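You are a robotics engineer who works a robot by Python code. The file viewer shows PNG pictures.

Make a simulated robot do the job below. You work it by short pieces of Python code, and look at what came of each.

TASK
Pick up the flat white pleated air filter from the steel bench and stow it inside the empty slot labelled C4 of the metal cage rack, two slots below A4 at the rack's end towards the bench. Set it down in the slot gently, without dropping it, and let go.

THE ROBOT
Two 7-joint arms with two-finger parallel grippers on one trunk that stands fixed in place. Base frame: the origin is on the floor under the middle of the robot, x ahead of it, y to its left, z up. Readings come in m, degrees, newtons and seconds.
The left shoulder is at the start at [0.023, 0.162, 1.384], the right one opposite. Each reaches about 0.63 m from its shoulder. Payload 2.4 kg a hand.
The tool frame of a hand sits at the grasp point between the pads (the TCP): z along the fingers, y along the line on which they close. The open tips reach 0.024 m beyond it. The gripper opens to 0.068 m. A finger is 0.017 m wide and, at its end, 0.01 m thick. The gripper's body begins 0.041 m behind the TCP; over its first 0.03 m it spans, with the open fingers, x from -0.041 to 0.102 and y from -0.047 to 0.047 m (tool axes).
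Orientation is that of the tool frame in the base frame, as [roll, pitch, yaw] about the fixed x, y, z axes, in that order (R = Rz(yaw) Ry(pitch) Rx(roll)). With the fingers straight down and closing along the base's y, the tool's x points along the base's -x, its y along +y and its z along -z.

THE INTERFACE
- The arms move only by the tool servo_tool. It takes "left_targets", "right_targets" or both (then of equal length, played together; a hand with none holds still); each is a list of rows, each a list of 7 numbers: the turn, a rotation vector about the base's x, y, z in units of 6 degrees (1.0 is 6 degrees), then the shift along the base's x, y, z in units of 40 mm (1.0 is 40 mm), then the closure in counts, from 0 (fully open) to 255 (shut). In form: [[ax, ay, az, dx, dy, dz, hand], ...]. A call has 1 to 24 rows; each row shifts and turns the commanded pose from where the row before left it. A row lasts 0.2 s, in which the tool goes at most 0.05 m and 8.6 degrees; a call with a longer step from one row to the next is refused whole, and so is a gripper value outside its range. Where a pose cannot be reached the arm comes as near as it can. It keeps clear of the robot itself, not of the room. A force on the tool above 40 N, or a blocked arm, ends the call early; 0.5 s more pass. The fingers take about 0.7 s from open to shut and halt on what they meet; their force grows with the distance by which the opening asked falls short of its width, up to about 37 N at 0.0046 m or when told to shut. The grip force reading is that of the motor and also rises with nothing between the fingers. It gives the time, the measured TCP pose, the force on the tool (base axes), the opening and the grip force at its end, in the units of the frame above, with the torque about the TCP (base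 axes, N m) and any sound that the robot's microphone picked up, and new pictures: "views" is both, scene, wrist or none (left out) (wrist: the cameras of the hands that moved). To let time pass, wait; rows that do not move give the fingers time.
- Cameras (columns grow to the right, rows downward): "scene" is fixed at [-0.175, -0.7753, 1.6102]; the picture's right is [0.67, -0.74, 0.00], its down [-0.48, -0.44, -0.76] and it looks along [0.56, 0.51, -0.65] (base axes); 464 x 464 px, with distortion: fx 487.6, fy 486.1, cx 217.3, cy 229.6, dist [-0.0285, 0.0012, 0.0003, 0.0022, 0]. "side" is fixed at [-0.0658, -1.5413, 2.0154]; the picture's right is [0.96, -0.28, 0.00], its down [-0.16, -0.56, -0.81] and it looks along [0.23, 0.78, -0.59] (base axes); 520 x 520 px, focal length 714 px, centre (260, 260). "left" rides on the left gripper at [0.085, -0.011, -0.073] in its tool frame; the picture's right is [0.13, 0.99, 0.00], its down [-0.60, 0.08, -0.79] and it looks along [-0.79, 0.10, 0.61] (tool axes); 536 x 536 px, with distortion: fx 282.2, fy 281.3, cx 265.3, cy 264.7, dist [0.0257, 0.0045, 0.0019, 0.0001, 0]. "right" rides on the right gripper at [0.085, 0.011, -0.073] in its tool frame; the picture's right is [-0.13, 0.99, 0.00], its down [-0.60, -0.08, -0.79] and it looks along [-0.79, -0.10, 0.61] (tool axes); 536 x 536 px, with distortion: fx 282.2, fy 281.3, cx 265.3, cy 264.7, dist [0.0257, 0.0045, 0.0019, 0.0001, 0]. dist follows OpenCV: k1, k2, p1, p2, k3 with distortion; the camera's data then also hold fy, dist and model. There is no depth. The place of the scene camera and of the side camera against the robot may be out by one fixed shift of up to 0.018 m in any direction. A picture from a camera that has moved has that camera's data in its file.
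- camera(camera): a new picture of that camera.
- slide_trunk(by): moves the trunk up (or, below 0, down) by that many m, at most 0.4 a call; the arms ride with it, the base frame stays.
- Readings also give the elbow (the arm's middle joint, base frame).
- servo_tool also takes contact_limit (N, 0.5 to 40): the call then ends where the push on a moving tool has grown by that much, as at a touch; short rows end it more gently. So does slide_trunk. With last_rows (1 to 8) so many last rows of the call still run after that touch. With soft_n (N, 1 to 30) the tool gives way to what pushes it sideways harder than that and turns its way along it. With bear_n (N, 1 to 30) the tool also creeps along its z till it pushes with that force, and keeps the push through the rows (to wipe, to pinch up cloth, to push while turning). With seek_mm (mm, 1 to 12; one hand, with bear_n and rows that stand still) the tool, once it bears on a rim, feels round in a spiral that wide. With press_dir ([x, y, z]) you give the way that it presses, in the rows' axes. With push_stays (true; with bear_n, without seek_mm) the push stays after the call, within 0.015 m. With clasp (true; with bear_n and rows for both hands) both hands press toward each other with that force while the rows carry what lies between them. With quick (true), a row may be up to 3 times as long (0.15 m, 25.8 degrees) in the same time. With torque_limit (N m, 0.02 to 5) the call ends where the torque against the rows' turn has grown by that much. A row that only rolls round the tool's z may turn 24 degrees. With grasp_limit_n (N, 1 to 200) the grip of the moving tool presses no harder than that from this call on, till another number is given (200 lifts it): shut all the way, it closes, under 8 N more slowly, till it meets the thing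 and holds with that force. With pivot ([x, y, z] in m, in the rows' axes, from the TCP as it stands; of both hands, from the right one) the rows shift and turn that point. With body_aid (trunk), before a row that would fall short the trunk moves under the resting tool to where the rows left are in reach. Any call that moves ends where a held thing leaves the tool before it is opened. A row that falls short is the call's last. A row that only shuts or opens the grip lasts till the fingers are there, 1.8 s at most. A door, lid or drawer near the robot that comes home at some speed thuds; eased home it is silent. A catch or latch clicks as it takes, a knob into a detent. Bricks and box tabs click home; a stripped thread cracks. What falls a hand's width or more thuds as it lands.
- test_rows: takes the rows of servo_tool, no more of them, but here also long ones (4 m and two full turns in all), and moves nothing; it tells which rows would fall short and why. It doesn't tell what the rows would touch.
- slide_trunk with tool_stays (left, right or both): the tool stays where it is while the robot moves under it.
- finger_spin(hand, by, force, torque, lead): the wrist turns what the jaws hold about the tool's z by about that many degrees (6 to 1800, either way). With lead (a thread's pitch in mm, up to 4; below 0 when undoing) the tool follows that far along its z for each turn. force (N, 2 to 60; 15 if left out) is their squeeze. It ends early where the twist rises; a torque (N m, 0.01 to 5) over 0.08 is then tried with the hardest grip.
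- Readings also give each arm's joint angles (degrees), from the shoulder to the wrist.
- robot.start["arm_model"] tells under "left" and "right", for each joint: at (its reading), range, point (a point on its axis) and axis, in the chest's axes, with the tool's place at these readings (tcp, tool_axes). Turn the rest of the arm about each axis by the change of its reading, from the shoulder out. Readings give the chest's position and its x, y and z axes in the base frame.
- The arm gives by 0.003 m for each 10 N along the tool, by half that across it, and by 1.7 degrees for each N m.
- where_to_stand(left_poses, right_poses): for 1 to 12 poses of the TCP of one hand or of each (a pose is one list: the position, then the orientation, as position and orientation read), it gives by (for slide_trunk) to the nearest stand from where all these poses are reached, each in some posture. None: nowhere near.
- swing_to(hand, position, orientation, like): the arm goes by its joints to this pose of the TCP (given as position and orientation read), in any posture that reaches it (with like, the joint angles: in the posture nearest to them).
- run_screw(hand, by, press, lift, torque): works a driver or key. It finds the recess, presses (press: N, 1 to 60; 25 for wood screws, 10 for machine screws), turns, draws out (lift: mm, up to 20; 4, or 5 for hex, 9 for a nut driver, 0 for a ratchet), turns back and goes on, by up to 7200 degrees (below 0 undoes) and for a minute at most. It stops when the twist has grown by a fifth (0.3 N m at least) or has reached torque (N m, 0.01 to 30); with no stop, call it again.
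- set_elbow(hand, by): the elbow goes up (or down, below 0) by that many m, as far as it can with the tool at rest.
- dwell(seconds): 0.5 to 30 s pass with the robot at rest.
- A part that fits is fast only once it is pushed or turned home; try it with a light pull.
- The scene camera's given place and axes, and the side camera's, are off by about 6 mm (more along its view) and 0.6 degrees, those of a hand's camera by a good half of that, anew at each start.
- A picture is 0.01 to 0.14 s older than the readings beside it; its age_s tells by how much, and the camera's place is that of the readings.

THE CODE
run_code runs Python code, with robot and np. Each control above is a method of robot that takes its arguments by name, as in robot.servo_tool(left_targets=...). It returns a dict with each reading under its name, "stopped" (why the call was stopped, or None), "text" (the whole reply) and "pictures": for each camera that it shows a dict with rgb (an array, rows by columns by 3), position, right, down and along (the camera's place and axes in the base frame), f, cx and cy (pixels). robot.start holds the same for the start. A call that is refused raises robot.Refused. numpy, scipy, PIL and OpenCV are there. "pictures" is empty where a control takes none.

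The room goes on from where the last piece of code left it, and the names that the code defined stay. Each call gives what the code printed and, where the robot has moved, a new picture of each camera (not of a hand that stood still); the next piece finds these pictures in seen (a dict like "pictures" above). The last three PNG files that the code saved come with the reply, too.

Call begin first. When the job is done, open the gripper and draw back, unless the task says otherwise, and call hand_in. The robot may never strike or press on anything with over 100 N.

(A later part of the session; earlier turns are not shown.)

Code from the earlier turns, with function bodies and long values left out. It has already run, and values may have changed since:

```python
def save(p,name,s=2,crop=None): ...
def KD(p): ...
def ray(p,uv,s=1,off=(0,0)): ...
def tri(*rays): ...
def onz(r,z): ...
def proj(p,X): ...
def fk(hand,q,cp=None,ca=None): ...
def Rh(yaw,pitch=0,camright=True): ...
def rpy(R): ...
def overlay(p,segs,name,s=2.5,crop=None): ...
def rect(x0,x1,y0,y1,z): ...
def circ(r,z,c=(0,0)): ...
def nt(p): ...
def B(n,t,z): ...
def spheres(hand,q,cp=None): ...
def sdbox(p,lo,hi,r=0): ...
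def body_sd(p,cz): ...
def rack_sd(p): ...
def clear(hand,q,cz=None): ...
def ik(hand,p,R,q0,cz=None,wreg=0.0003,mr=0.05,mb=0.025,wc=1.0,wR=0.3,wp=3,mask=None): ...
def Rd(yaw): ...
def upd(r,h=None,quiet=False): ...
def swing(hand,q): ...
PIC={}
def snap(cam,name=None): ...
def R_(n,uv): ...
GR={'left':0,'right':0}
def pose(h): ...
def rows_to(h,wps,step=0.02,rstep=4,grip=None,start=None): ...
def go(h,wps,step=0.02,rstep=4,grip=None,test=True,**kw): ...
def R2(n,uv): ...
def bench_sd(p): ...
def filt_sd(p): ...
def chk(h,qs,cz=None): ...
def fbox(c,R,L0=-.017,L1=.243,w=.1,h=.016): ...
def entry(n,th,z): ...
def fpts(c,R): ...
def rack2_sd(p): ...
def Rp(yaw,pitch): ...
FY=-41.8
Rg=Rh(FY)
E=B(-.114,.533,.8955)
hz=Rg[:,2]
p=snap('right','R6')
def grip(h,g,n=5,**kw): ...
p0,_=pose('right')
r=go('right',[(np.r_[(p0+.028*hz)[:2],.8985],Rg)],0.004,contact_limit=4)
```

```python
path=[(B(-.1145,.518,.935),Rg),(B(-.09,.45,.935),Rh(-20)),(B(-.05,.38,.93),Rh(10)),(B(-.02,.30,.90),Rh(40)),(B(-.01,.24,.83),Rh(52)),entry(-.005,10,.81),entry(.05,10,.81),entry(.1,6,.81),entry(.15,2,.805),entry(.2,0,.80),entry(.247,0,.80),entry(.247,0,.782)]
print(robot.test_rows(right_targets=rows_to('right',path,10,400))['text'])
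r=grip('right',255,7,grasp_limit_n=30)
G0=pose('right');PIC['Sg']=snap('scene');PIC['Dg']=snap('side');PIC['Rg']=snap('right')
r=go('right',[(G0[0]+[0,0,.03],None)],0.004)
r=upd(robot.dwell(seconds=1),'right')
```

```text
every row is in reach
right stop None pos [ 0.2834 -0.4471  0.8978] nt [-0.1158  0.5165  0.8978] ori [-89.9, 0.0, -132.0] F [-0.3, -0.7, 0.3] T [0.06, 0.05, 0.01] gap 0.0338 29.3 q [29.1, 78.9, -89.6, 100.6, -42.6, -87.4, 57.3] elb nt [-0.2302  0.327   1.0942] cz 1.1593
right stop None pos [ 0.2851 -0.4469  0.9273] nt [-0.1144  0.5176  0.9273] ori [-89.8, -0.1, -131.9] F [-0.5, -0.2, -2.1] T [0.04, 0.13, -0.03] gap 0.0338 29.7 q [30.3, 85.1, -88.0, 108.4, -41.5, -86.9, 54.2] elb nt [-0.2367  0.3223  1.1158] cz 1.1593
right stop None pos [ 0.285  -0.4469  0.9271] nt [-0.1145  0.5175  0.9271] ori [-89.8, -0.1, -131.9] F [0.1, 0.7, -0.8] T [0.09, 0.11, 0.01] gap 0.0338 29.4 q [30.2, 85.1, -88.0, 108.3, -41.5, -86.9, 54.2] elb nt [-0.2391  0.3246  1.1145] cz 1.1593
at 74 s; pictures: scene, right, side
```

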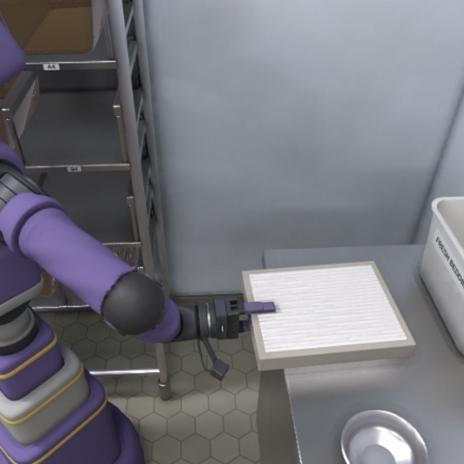

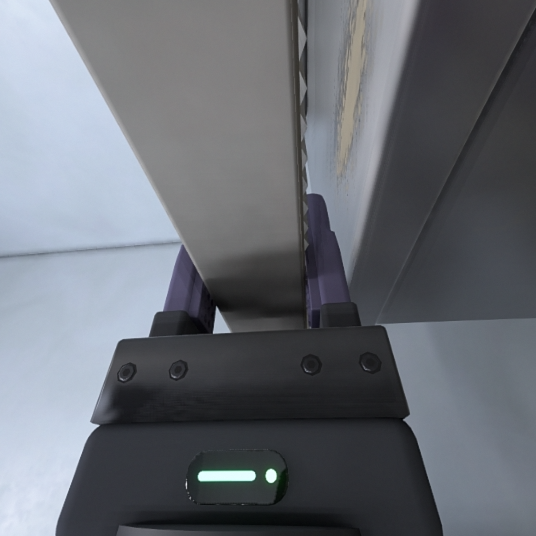

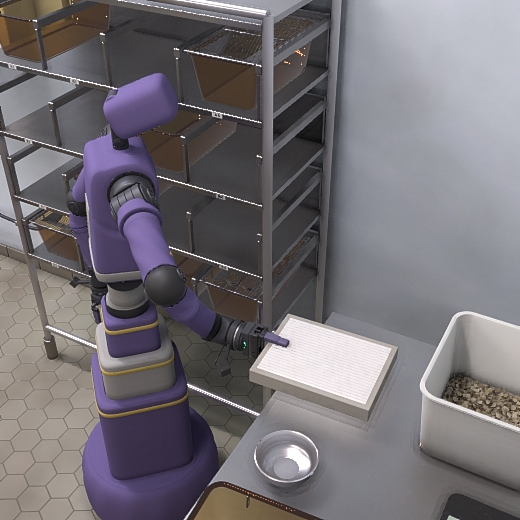

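```python
PIC['Sl']=seen['scene'];PIC['Dl']=seen['side'];G1=pose('right')
save(PIC['Sl'],'a.png',5,(220,240,430,390));save(PIC['Dl'],'b.png',6,(230,300,410,430))
```

```text
at 74 s; pictures: a.png, b.png
```

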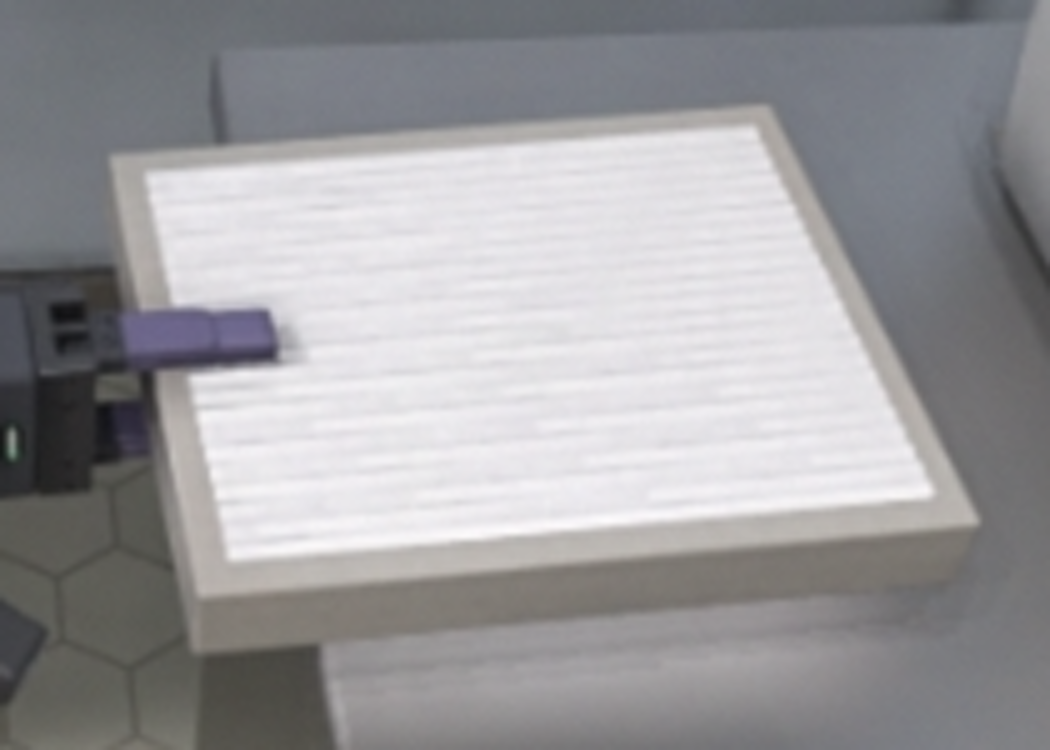

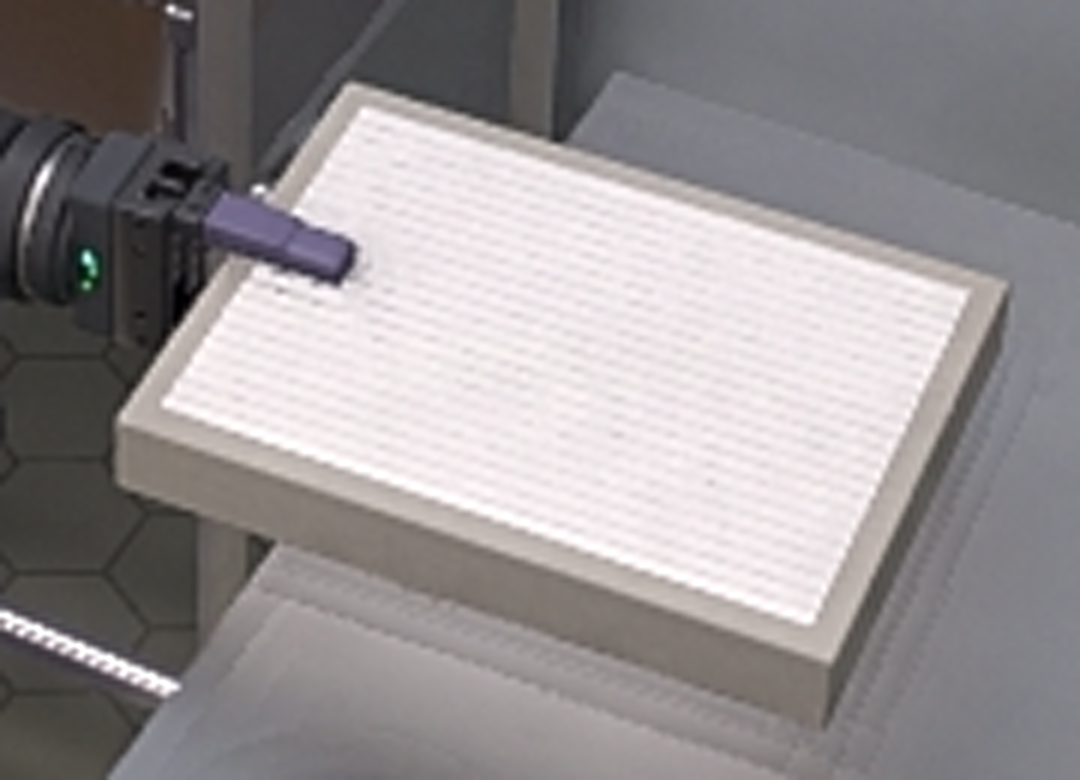

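```python
zt=G1[0][2]+.0165
for cam,s,off,cs,tip in [('Sl',5,(220,240),[(109,155),(770,104),(980,522),(197,598)],(277,359)),('Dl',6,(230,300),[(351,81),(1009,282),(832,665),(118,420)],(341,284))]:
    C=np.array([onz(ray(PIC[cam],uv,s,off),zt) for uv in cs]);tp=onz(ray(PIC[cam],tip,s,off),zt)
    L=(C-tp)@G1[1]+np.array([.0085,-.0165,.024]);print(cam,L,'centre',L.mean(0),'yaw',np.degrees(np.arctan2((L[1]+L[2]-L[0]-L[3])[0],(L[1]+L[2]-L[0]-L[3])[2])),'tip bias',nt(tp-(G1[0]+G1[1]@np.array([.0085,-.0165,.024]))))
r=go('right',path[:3],0.012,3)
```

```text
Sl [[-0.0971 -0.0168 -0.021 ]
 [-0.0992 -0.0159  0.2403]
 [ 0.1005 -0.0156  0.2423]
 [ 0.1036 -0.0165 -0.0201]] centre [ 0.002  -0.0162  0.1104] yaw -0.5734245180131006 tip bias [ 0.0007  0.0085 -0.0001]
Dl [[-0.0974 -0.0168 -0.0188]
 [-0.0978 -0.0159  0.2429]
 [ 0.1056 -0.0156  0.2441]
 [ 0.1059 -0.0165 -0.0183]] centre [ 0.0041 -0.0162  0.1125] yaw -0.08499266222254644 tip bias [ 0.0211 -0.0011 -0.0001]
right stop None pos [ 0.2304 -0.303   0.9309] nt [-0.0513  0.3772  0.9309] ori [-90.2, -0.3, -79.9] F [0.4, 0.8, -2.2] T [-0.04, 0.13, 0.0] gap 0.0338 29.2 q [17.8, 92.2, -95.9, 117.7, -96.1, -78.8, 65.4] elb nt [-0.2566  0.3108  1.1411] cz 1.1594
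at 78 s; pictures: scene, right, side
```

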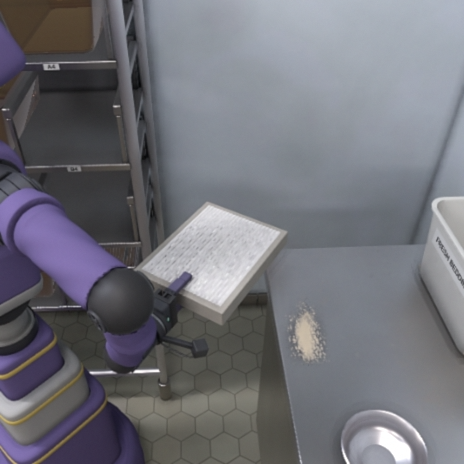

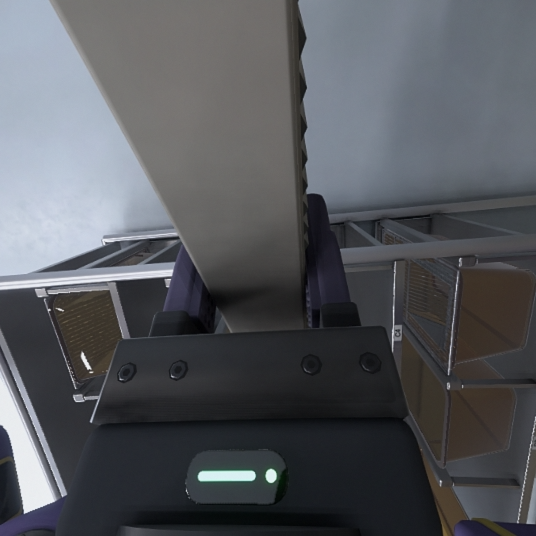

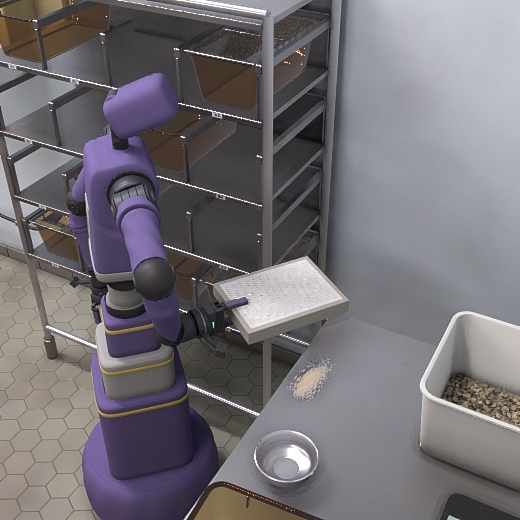

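```python
Sx,Dx=seen['scene'],seen['side']
segs=[([(0,0,0),(0,0,1.2)],(255,0,0))]
for z in (.6,.7,.8,.9): segs.append((rect(-.075,.075,-.075,.075,z),(0,255,0) if round(z*10)%2==0 else (255,255,0)))
overlay(Dx,segs,'a.png',6,(60,230,220,420))
overlay(Sx,segs,'b.png',5,(0,230,160,464))
```

```text
at 78 s; pictures: a.png, b.png
```

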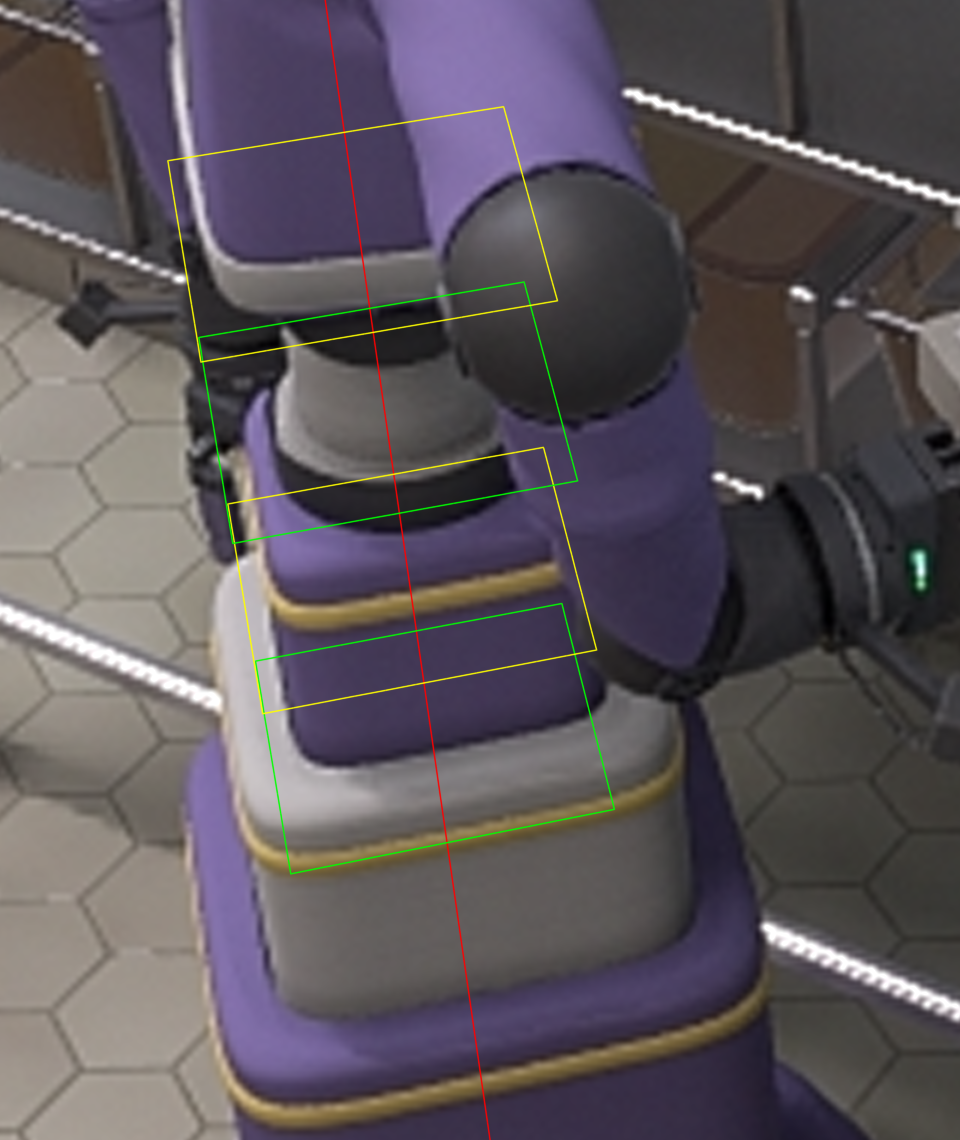

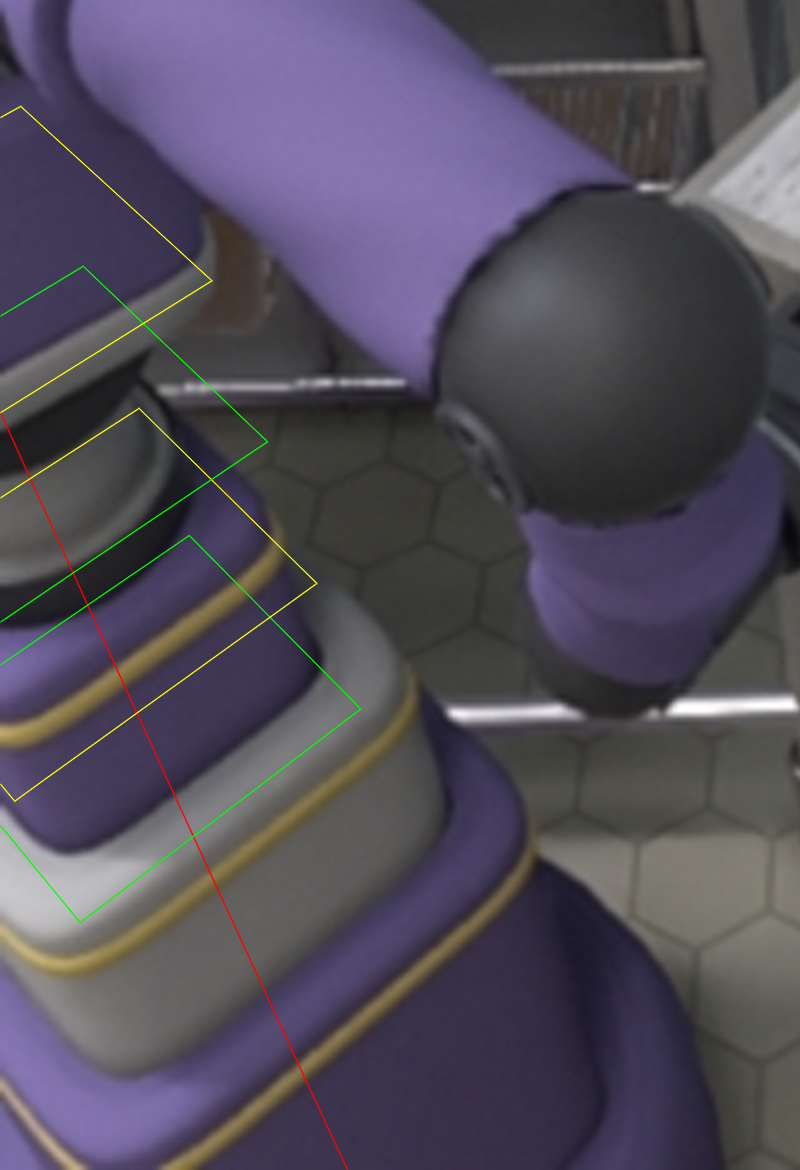

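```python
def entry(n,th,z,t0=.136): return (B(n,t0+(.291-n)*np.tan(np.radians(th)),z),Rh(45+th))
r=go('right',[(B(-.03,.30,.89),Rh(40))],0.012,3)
PIC['R7']=snap('right')
r=go('right',[(B(-.025,.25,.825),Rh(52))],0.01,2.5)
PIC['R8']=snap('right')
r=go('right',[entry(-.015,11,.82)],0.006,1.5)
PIC['R9']=snap('right')
def boxl(lo,hi):
    (a,b,c),(d,e,f)=lo,hi
    return [[B(a,b,z),B(d,b,z),B(d,e,z),B(a,e,z),B(a,b,z)] for z in(c,f)]+[[B(x,y,c),B(x,y,f)] for x in(a,d) for y in(b,e)]
RK=[(l,(0,255,0)) for l in boxl((.286,.015,.766),(.297,.026,.9))+boxl((.286,.251,.766),(.297,.262,.9))+[[B(.279,-.3,.766),B(.279,.27,.766)]]]
overlay(PIC['R9'],RK,'a.png',2)
```

```text
right stop None pos [ 0.1934 -0.2322  0.8898] nt [-0.0274  0.3009  0.8898] ori [-89.9, 0.1, -50.0] F [-1.0, -0.7, -1.0] T [-0.06, 0.07, 0.0] gap 0.0338 29.3 q [16.4, 83.2, -96.8, 105.1, -126.0, -72.7, 75.7] elb nt [-0.2485  0.315   1.1035] cz 1.1594
right stop None pos [ 0.1598 -0.1963  0.8256] nt [-0.0258  0.2518  0.8256] ori [-89.9, 0.0, -38.4] F [-0.2, -0.1, -2.2] T [-0.13, 0.15, -0.03] gap 0.0338 30.0 q [17.8, 67.0, -104.2, 86.8, -134.6, -76.2, 76.7] elb nt [-0.22    0.3036  1.0422] cz 1.1595
right stop None pos [ 0.1274 -0.1482  0.8195] nt [-0.0147  0.1949  0.8195] ori [-89.7, 0.0, -33.6] F [0.6, 0.8, -1.5] T [-0.13, 0.1, -0.01] gap 0.0338 29.8 q [15.0, 62.8, -105.4, 90.7, -136.8, -71.7, 69.2] elb nt [-0.2154  0.2968  1.0278] cz 1.1594
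at 86 s; pictures: scene, right, side, a.png
```

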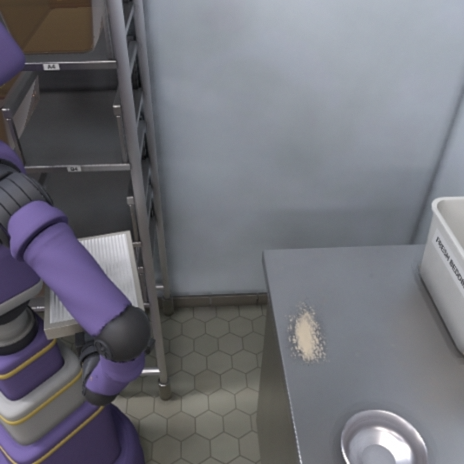

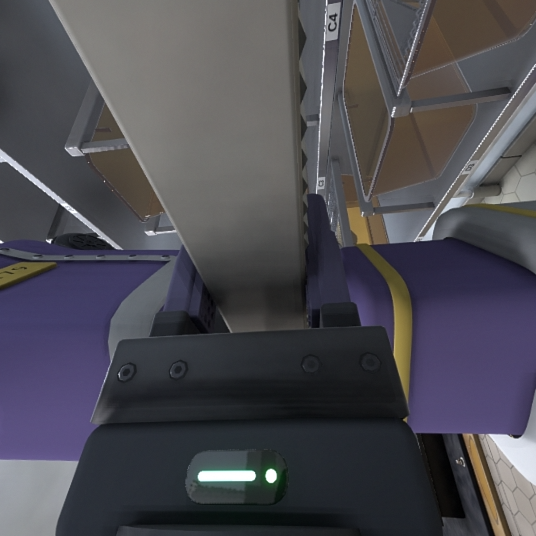

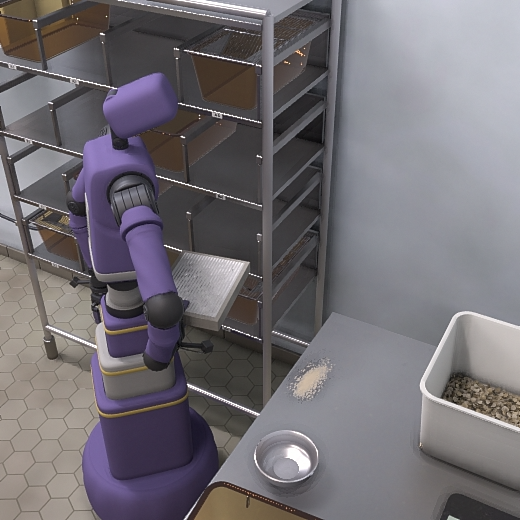

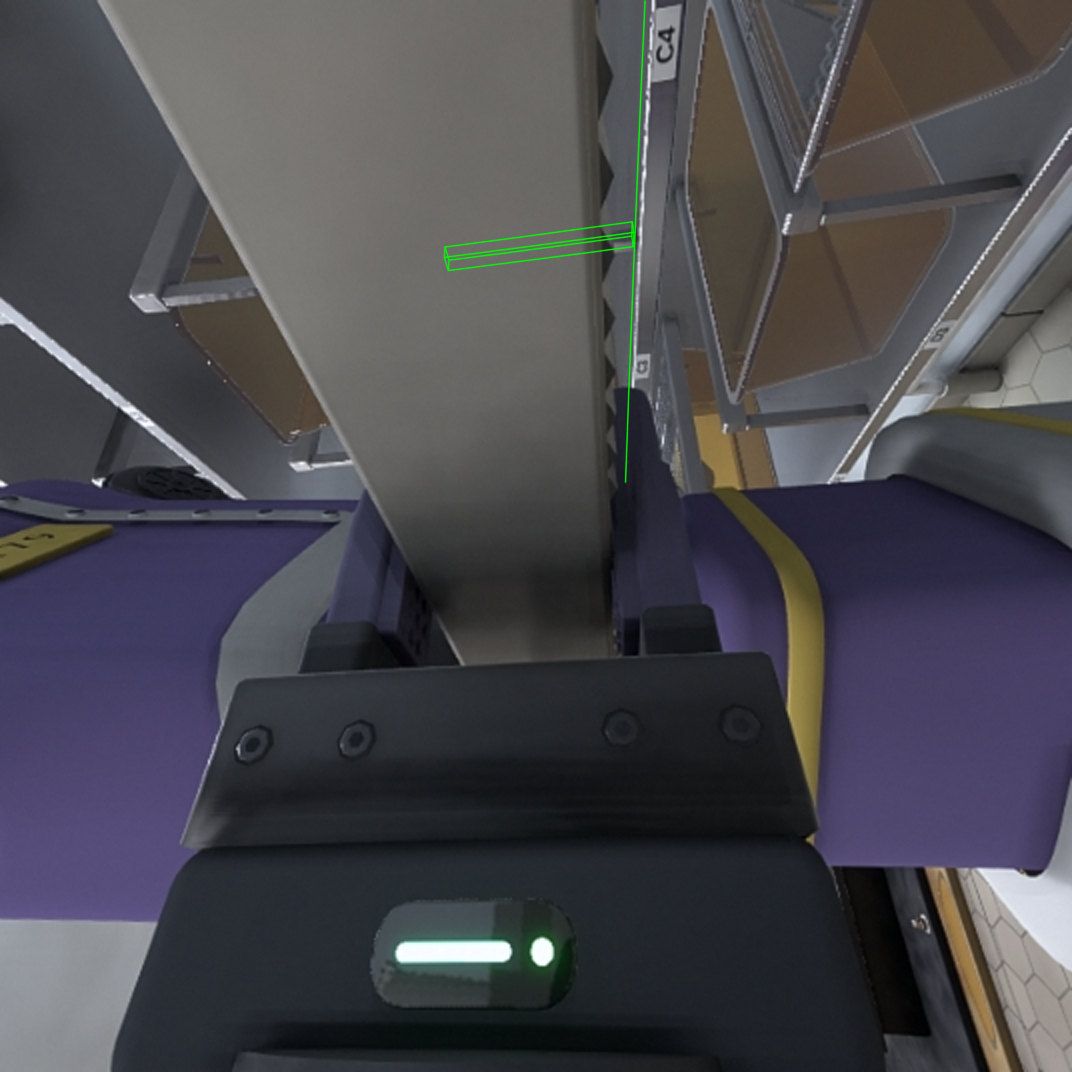

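```python
def fcorn(c,R): return np.array([c+R@np.array([x+.002,-.0165,z]) for x,z in [(-.1,-.02),(-.1,.241),(.1,.241),(.1,-.02)]])
print(nt(fcorn(*pose('right'))))
r=go('right',[entry(.02,10.5,.82),entry(.06,9,.82)],0.005,1,contact_limit=4)
print(nt(fcorn(*pose('right'))))
p=snap('scene');overlay(p,RK+[(list(fcorn(*pose('right')))+[fcorn(*pose('right'))[0]],(255,0,0))],'a.png',6,(0,160,180,340))
p=snap('side');overlay(p,RK+[(list(fcorn(*pose('right')))+[fcorn(*pose('right'))[0]],(255,0,0))],'b.png',6,(130,190,300,350))
```

```text
[[-0.0538  0.1028  0.8359]
 [ 0.2021  0.0512  0.8373]
 [ 0.2416  0.2472  0.8373]
 [-0.0142  0.2988  0.8359]]
right stop None pos [ 0.1653 -0.0814  0.8202] nt [0.0593 0.1744 0.8202] ori [-90.1, 0.2, -36.3] F [-0.5, 0.8, -2.0] T [-0.12, 0.1, 0.0] gap 0.0338 29.3 q [16.6, 54.9, -100.3, 97.7, -127.9, -58.0, 61.1] elb nt [-0.1941  0.2922  1.0021] cz 1.1594
[[0.0248 0.0806 0.8371]
 [0.2828 0.0412 0.8366]
 [0.313  0.2389 0.8359]
 [0.055  0.2783 0.8364]]
at 90 s; pictures: scene, right, side, a.png, b.png
```

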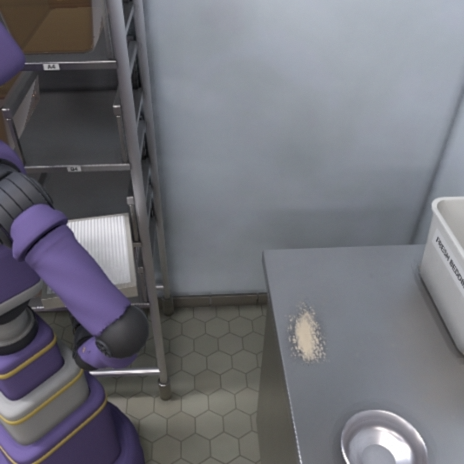

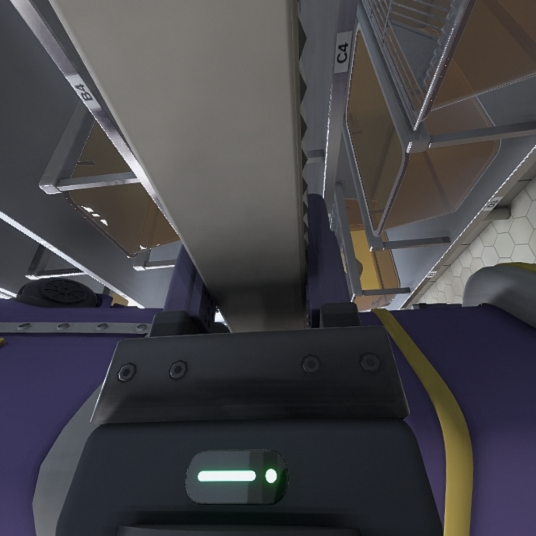

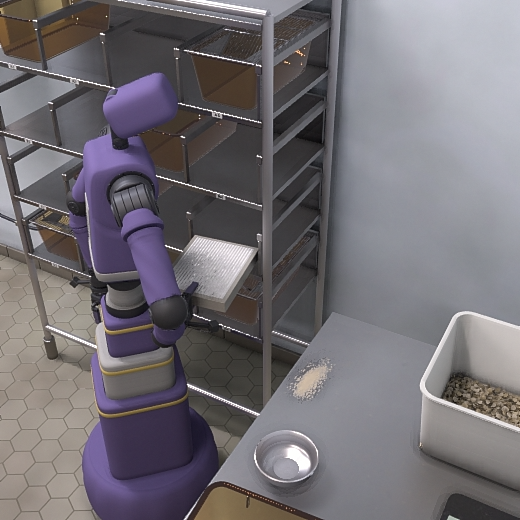

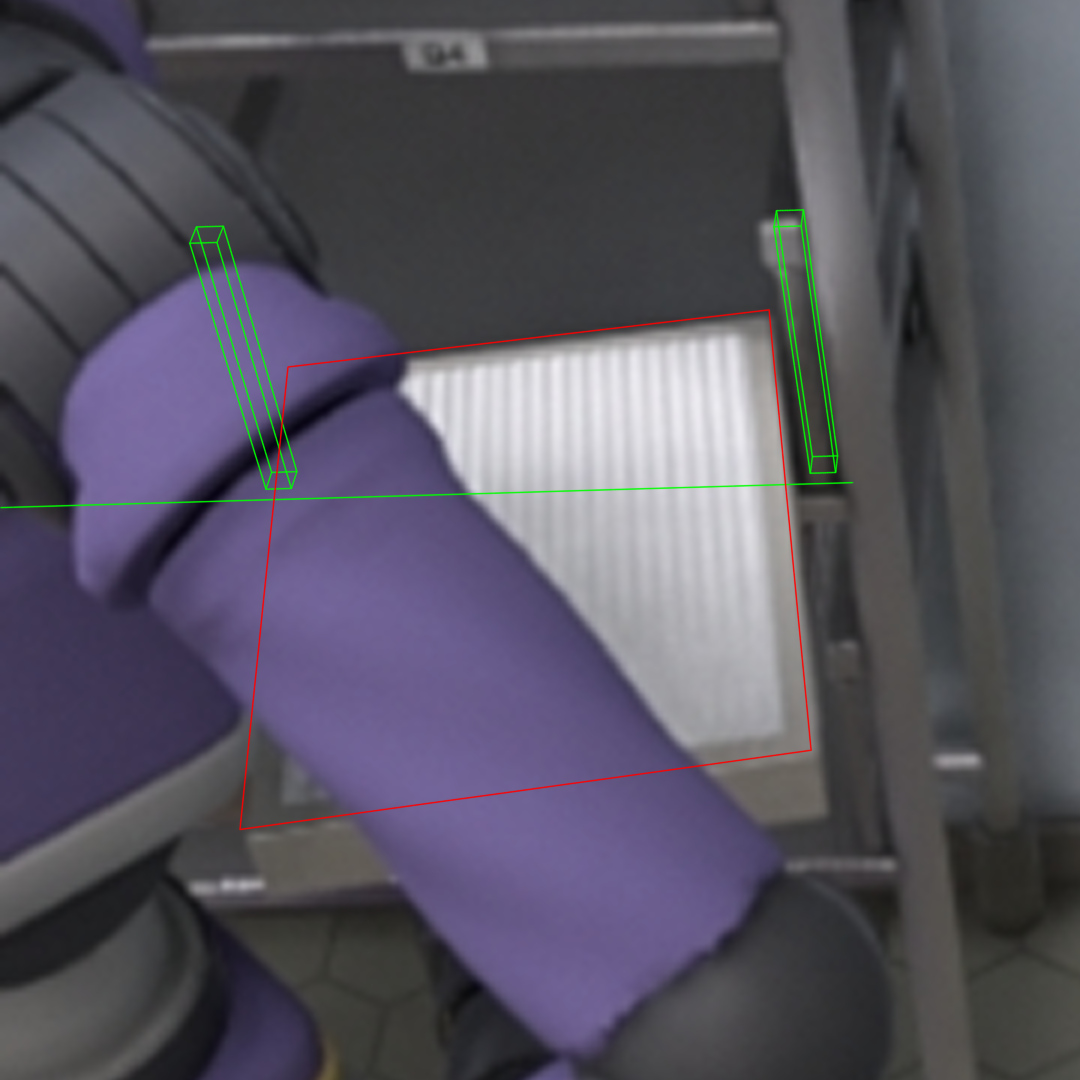

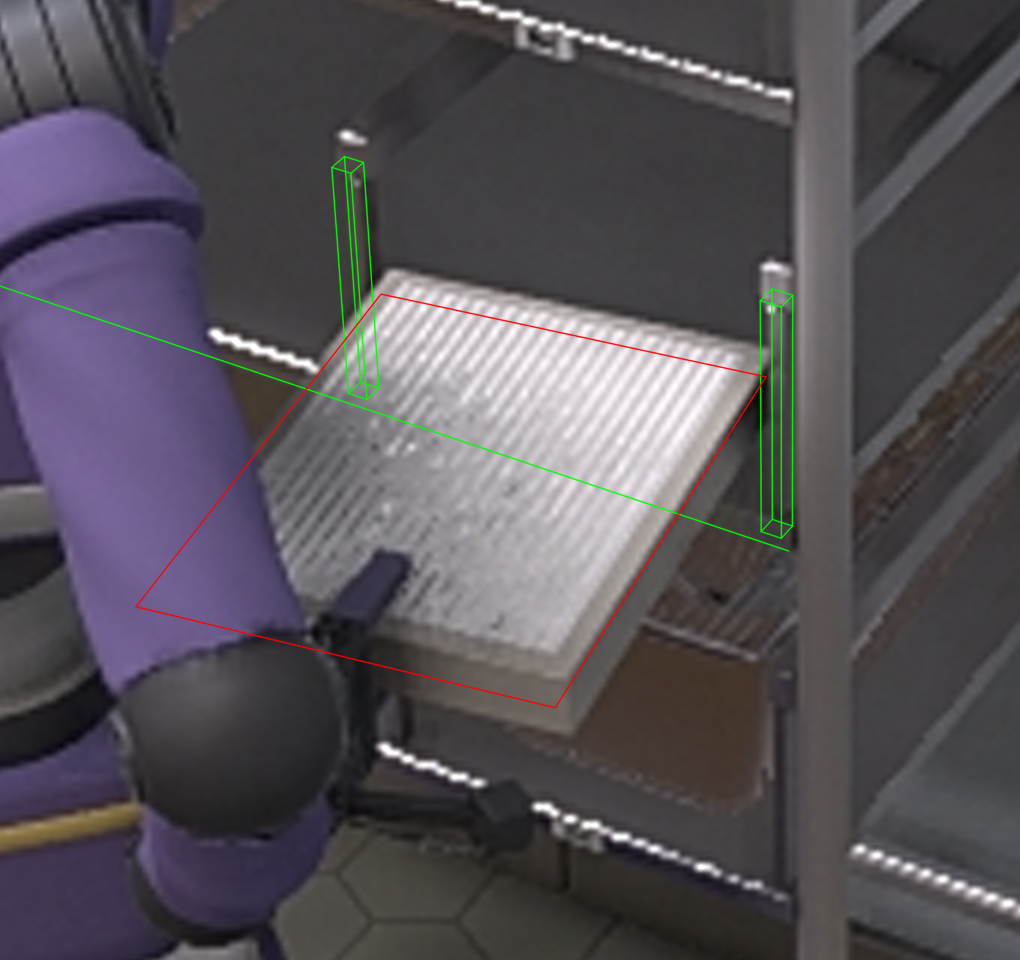

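```python
T0=.131
r=go('right',[entry(.065,9,.82,T0),entry(.10,6.5,.82,T0),entry(.14,3,.815,T0)],0.005,.6,contact_limit=4)
print(nt(fcorn(*pose('right'))))
p=snap('scene');overlay(p,RK+[(list(fcorn(*pose('right')))+[fcorn(*pose('right'))[0]],(255,0,0))],'a.png',6,(0,160,180,340))
```

```text
right stop None pos [0.1994 0.0011 0.8138] nt [0.1418 0.1402 0.8138] ori [-90.0, -0.1, -41.9] F [0.3, -0.9, -1.3] T [-0.09, 0.11, 0.0] gap 0.0338 29.7 q [13.8, 38.7, -91.9, 95.2, -115.4, -48.8, 46.9] elb nt [-0.1558  0.2543  0.9553] cz 1.1582
[[0.1165 0.0434 0.8301]
 [0.3771 0.0293 0.8301]
 [0.3879 0.229  0.8305]
 [0.1273 0.2431 0.8305]]
at 94 s; pictures: scene, right, side, a.png
```

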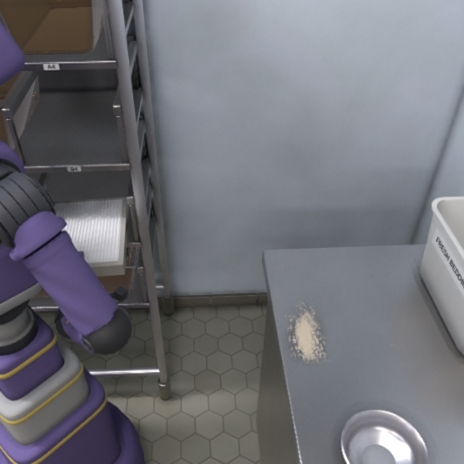

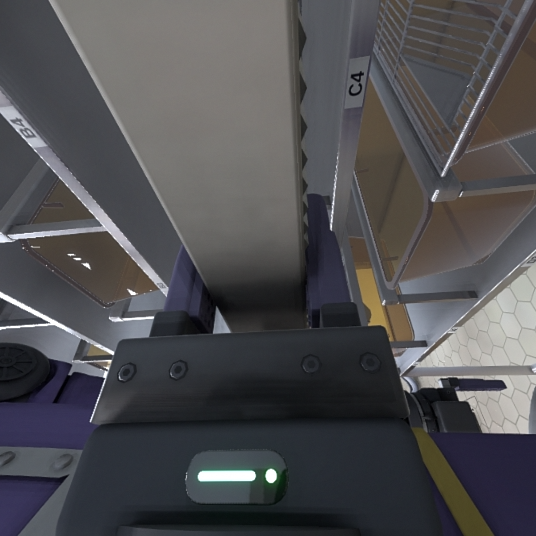

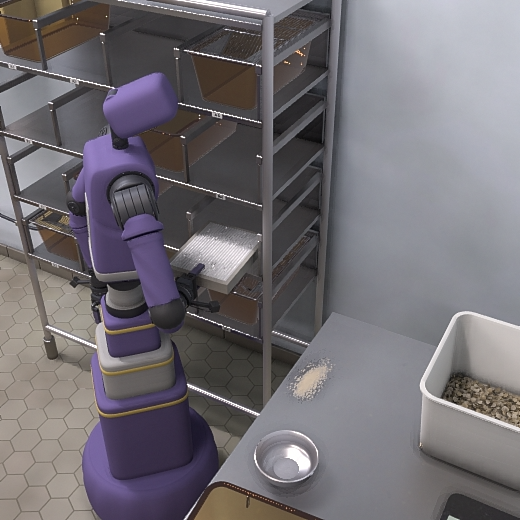

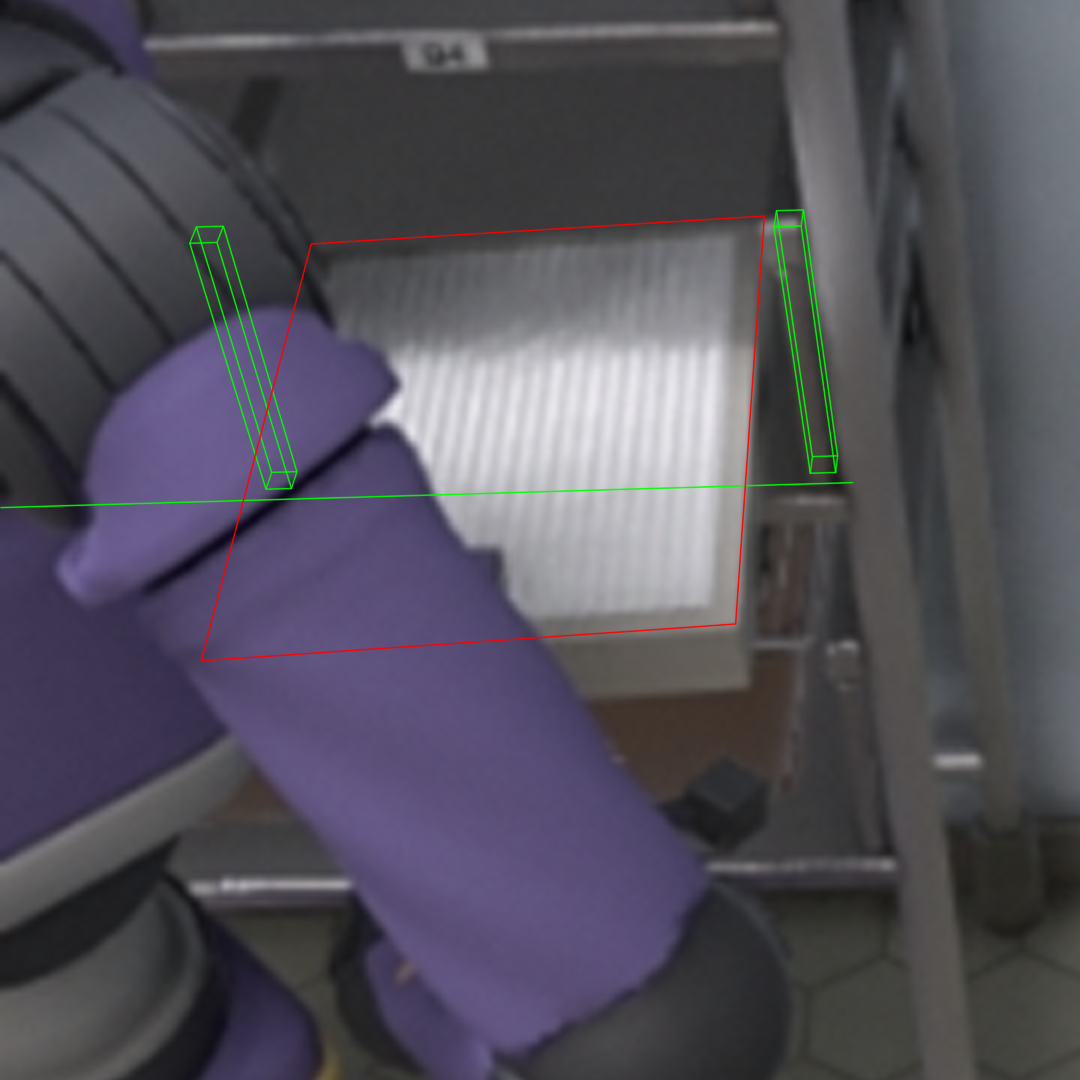

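```python
PIC['R10']=seen['right']
T0=.133
r=go('right',[entry(.19,0,.81,T0),entry(.235,0,.80,T0)],0.005,.6,contact_limit=4)
PIC['R11']=snap('right')
overlay(PIC['R11'],RK,'a.png',2)
overlay(PIC['R10'],RK,'b.png',2)
```

```text
right stop None pos [0.259  0.0712 0.8017] nt [0.2335 0.1328 0.8017] ori [-90.3, 0.0, -44.8] F [-0.4, -0.2, -0.6] T [-0.12, 0.11, 0.0] gap 0.0338 29.7 q [18.5, 20.6, -87.0, 79.3, -109.3, -42.9, 45.7] elb nt [-0.0878  0.227   0.9307] cz 1.1597
at 100 s; pictures: scene, right, side, a.png, b.png
```

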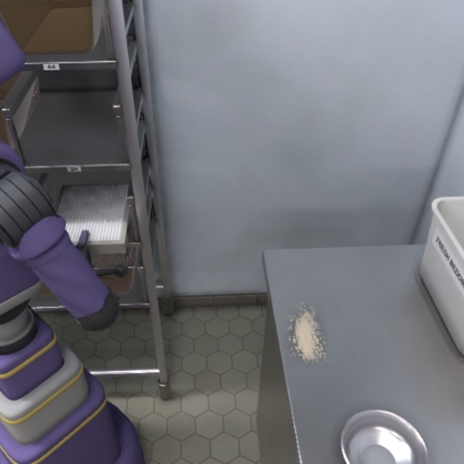

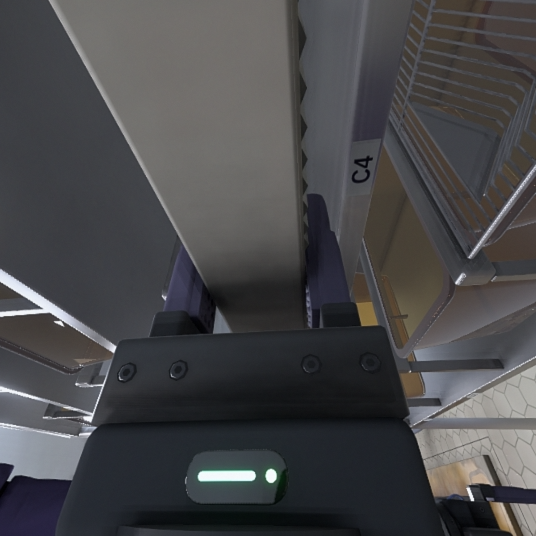

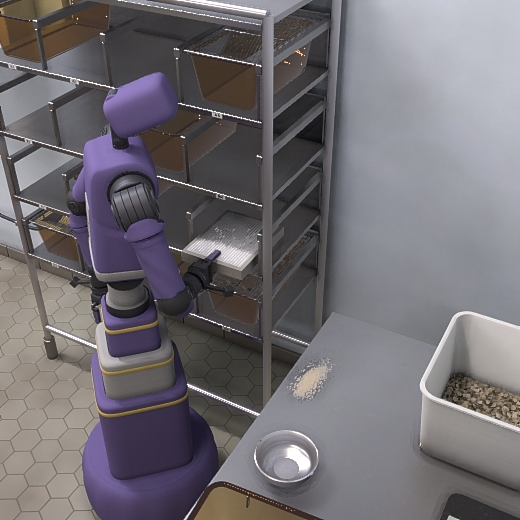

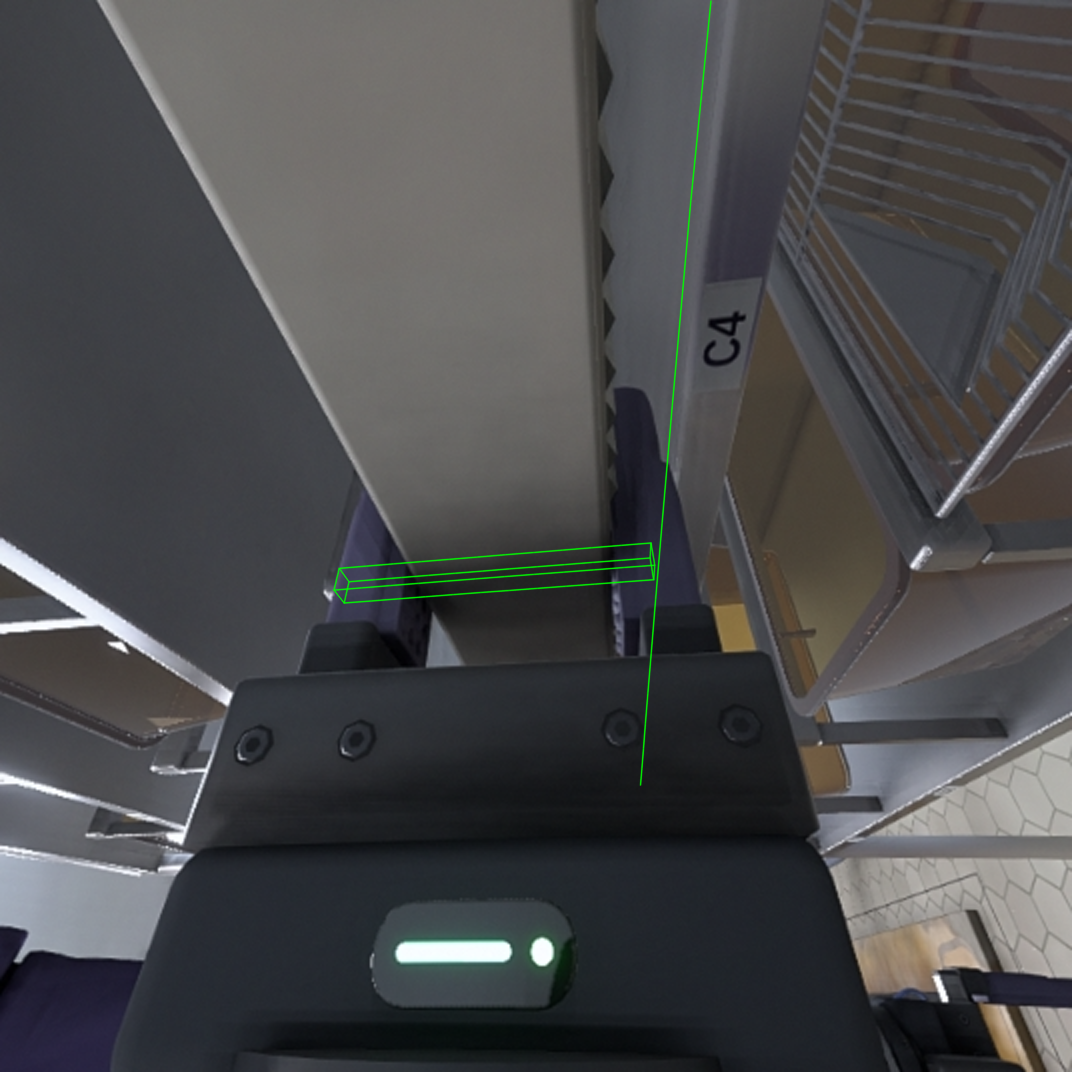

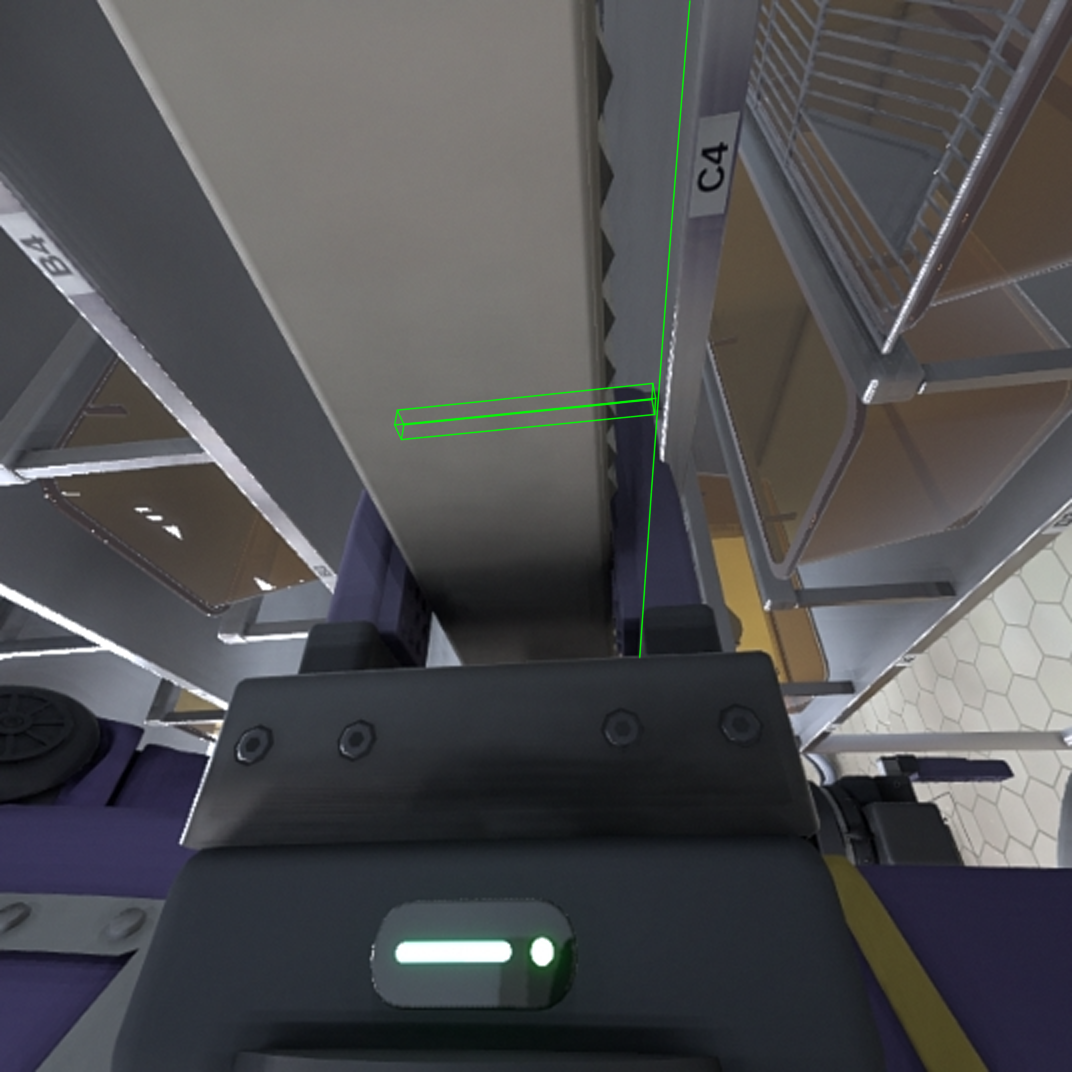

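```python
for obs in [{'R9':(665,44),'R10':(713,165),'R11':(725,337)},{'R10':(699,118),'R11':(704,283)},{'R10':(690,218),'R11':(692,390)}]:
    x,e=tri(*[R2(k,v) for k,v in obs.items()]);print(nt(x),e)
r=go('right',[entry(.243,0,.792,T0)],0.004,.6,contact_limit=3)
if not r['stopped']:
    r=go('right',[entry(.243,0,.774,T0)],0.001,.6,contact_limit=2)
r=upd(robot.dwell(seconds=1),'right')
```

```text
[0.2824 0.1314 0.7536] [0.0005, 0.0007, 0.0002]
[0.2888 0.1429 0.7584] [0.0005, 0.0005]
[0.2876 0.1118 0.7583] [0.0006, 0.0006]
right stop None pos [0.2652 0.0792 0.7909] nt [0.2435 0.1315 0.7909] ori [-90.0, -0.1, -45.1] F [-0.3, -0.1, -1.5] T [-0.06, 0.12, 0.01] gap 0.0338 29.5 q [19.6, 16.9, -88.1, 72.6, -111.0, -44.9, 49.5] elb nt [-0.0741  0.2206  0.9292] cz 1.1597
right stop stopped in row 16 (right hand): the force on the tool changed by as much as was asked; the commanded pose now lies on the row's line, as far along as the tool got pos [0.2655 0.0775 0.7777] nt [0.2425 0.1329 0.7777] ori [-89.8, -0.1, -45.1] F [1.0, 1.3, -1.0] T [-0.02, 0.05, 0.03] gap 0.0338 29.4 q [20.2, 14.6, -89.9, 66.0, -113.2, -47.9, 54.3] elb nt [-0.066   0.2133  0.9285] cz 1.1597
t: 104.5
left_position: [-0.0598, 0.2253, 0.5739]
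left_orientation: [179.9, -0.2, 135.1]
left_contact_force: [-1.0, 0.1, -0.9]
left_torque: [0.01, 0.0, 0.01]
left_finger_gap: 0.0678
left_grip_force: 0.1
left_joint angles: [-31.6, 22.6, -29.9, 54.4, -6.3, -13.0, -1.8]
left_elbow: [-0.0765, 0.2422, 0.9641]
right_position: [0.2655, 0.0775, 0.7777]
right_orientation: [-89.8, -0.1, -45.1]
right_contact_force: [1.0, 1.3, -1.0]
right_torque: [-0.02, 0.05, 0.03]
right_finger_gap: 0.0338
right_grip_force: 29.4
right_joint angles: [20.2, 14.6, -89.9, 66.0, -113.2, -47.9, 54.3]
right_elbow: [0.1042, -0.1975, 0.9285]
right joints allow a turn about the tool's z of: [120.0, -250.0]
trunk travel left (down, up): [-0.372, 0.477]
chest position: [0.0197, 0.0008, 1.1597]
chest axes: [[0.997, -0.0001, -0.0768], [0.0, 1.0, -0.001], [0.0768, 0.001, 0.997]]
stopped in row 16 (right hand): the force on the tool changed by as much as was asked; the commanded pose now lies on the row's line, as far along as the tool got
right stop None pos [0.2654 0.0775 0.7777] nt [0.2425 0.1329 0.7777] ori [-89.8, -0.1, -45.1] F [0.8, -0.6, -1.7] T [-0.07, 0.08, -0.01] gap 0.0338 29.4 q [20.2, 14.6, -89.9, 66.0, -113.2, -47.9, 54.3] elb nt [-0.066   0.2133  0.9285] cz 1.1597
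at 106 s; pictures: scene, right, side
```

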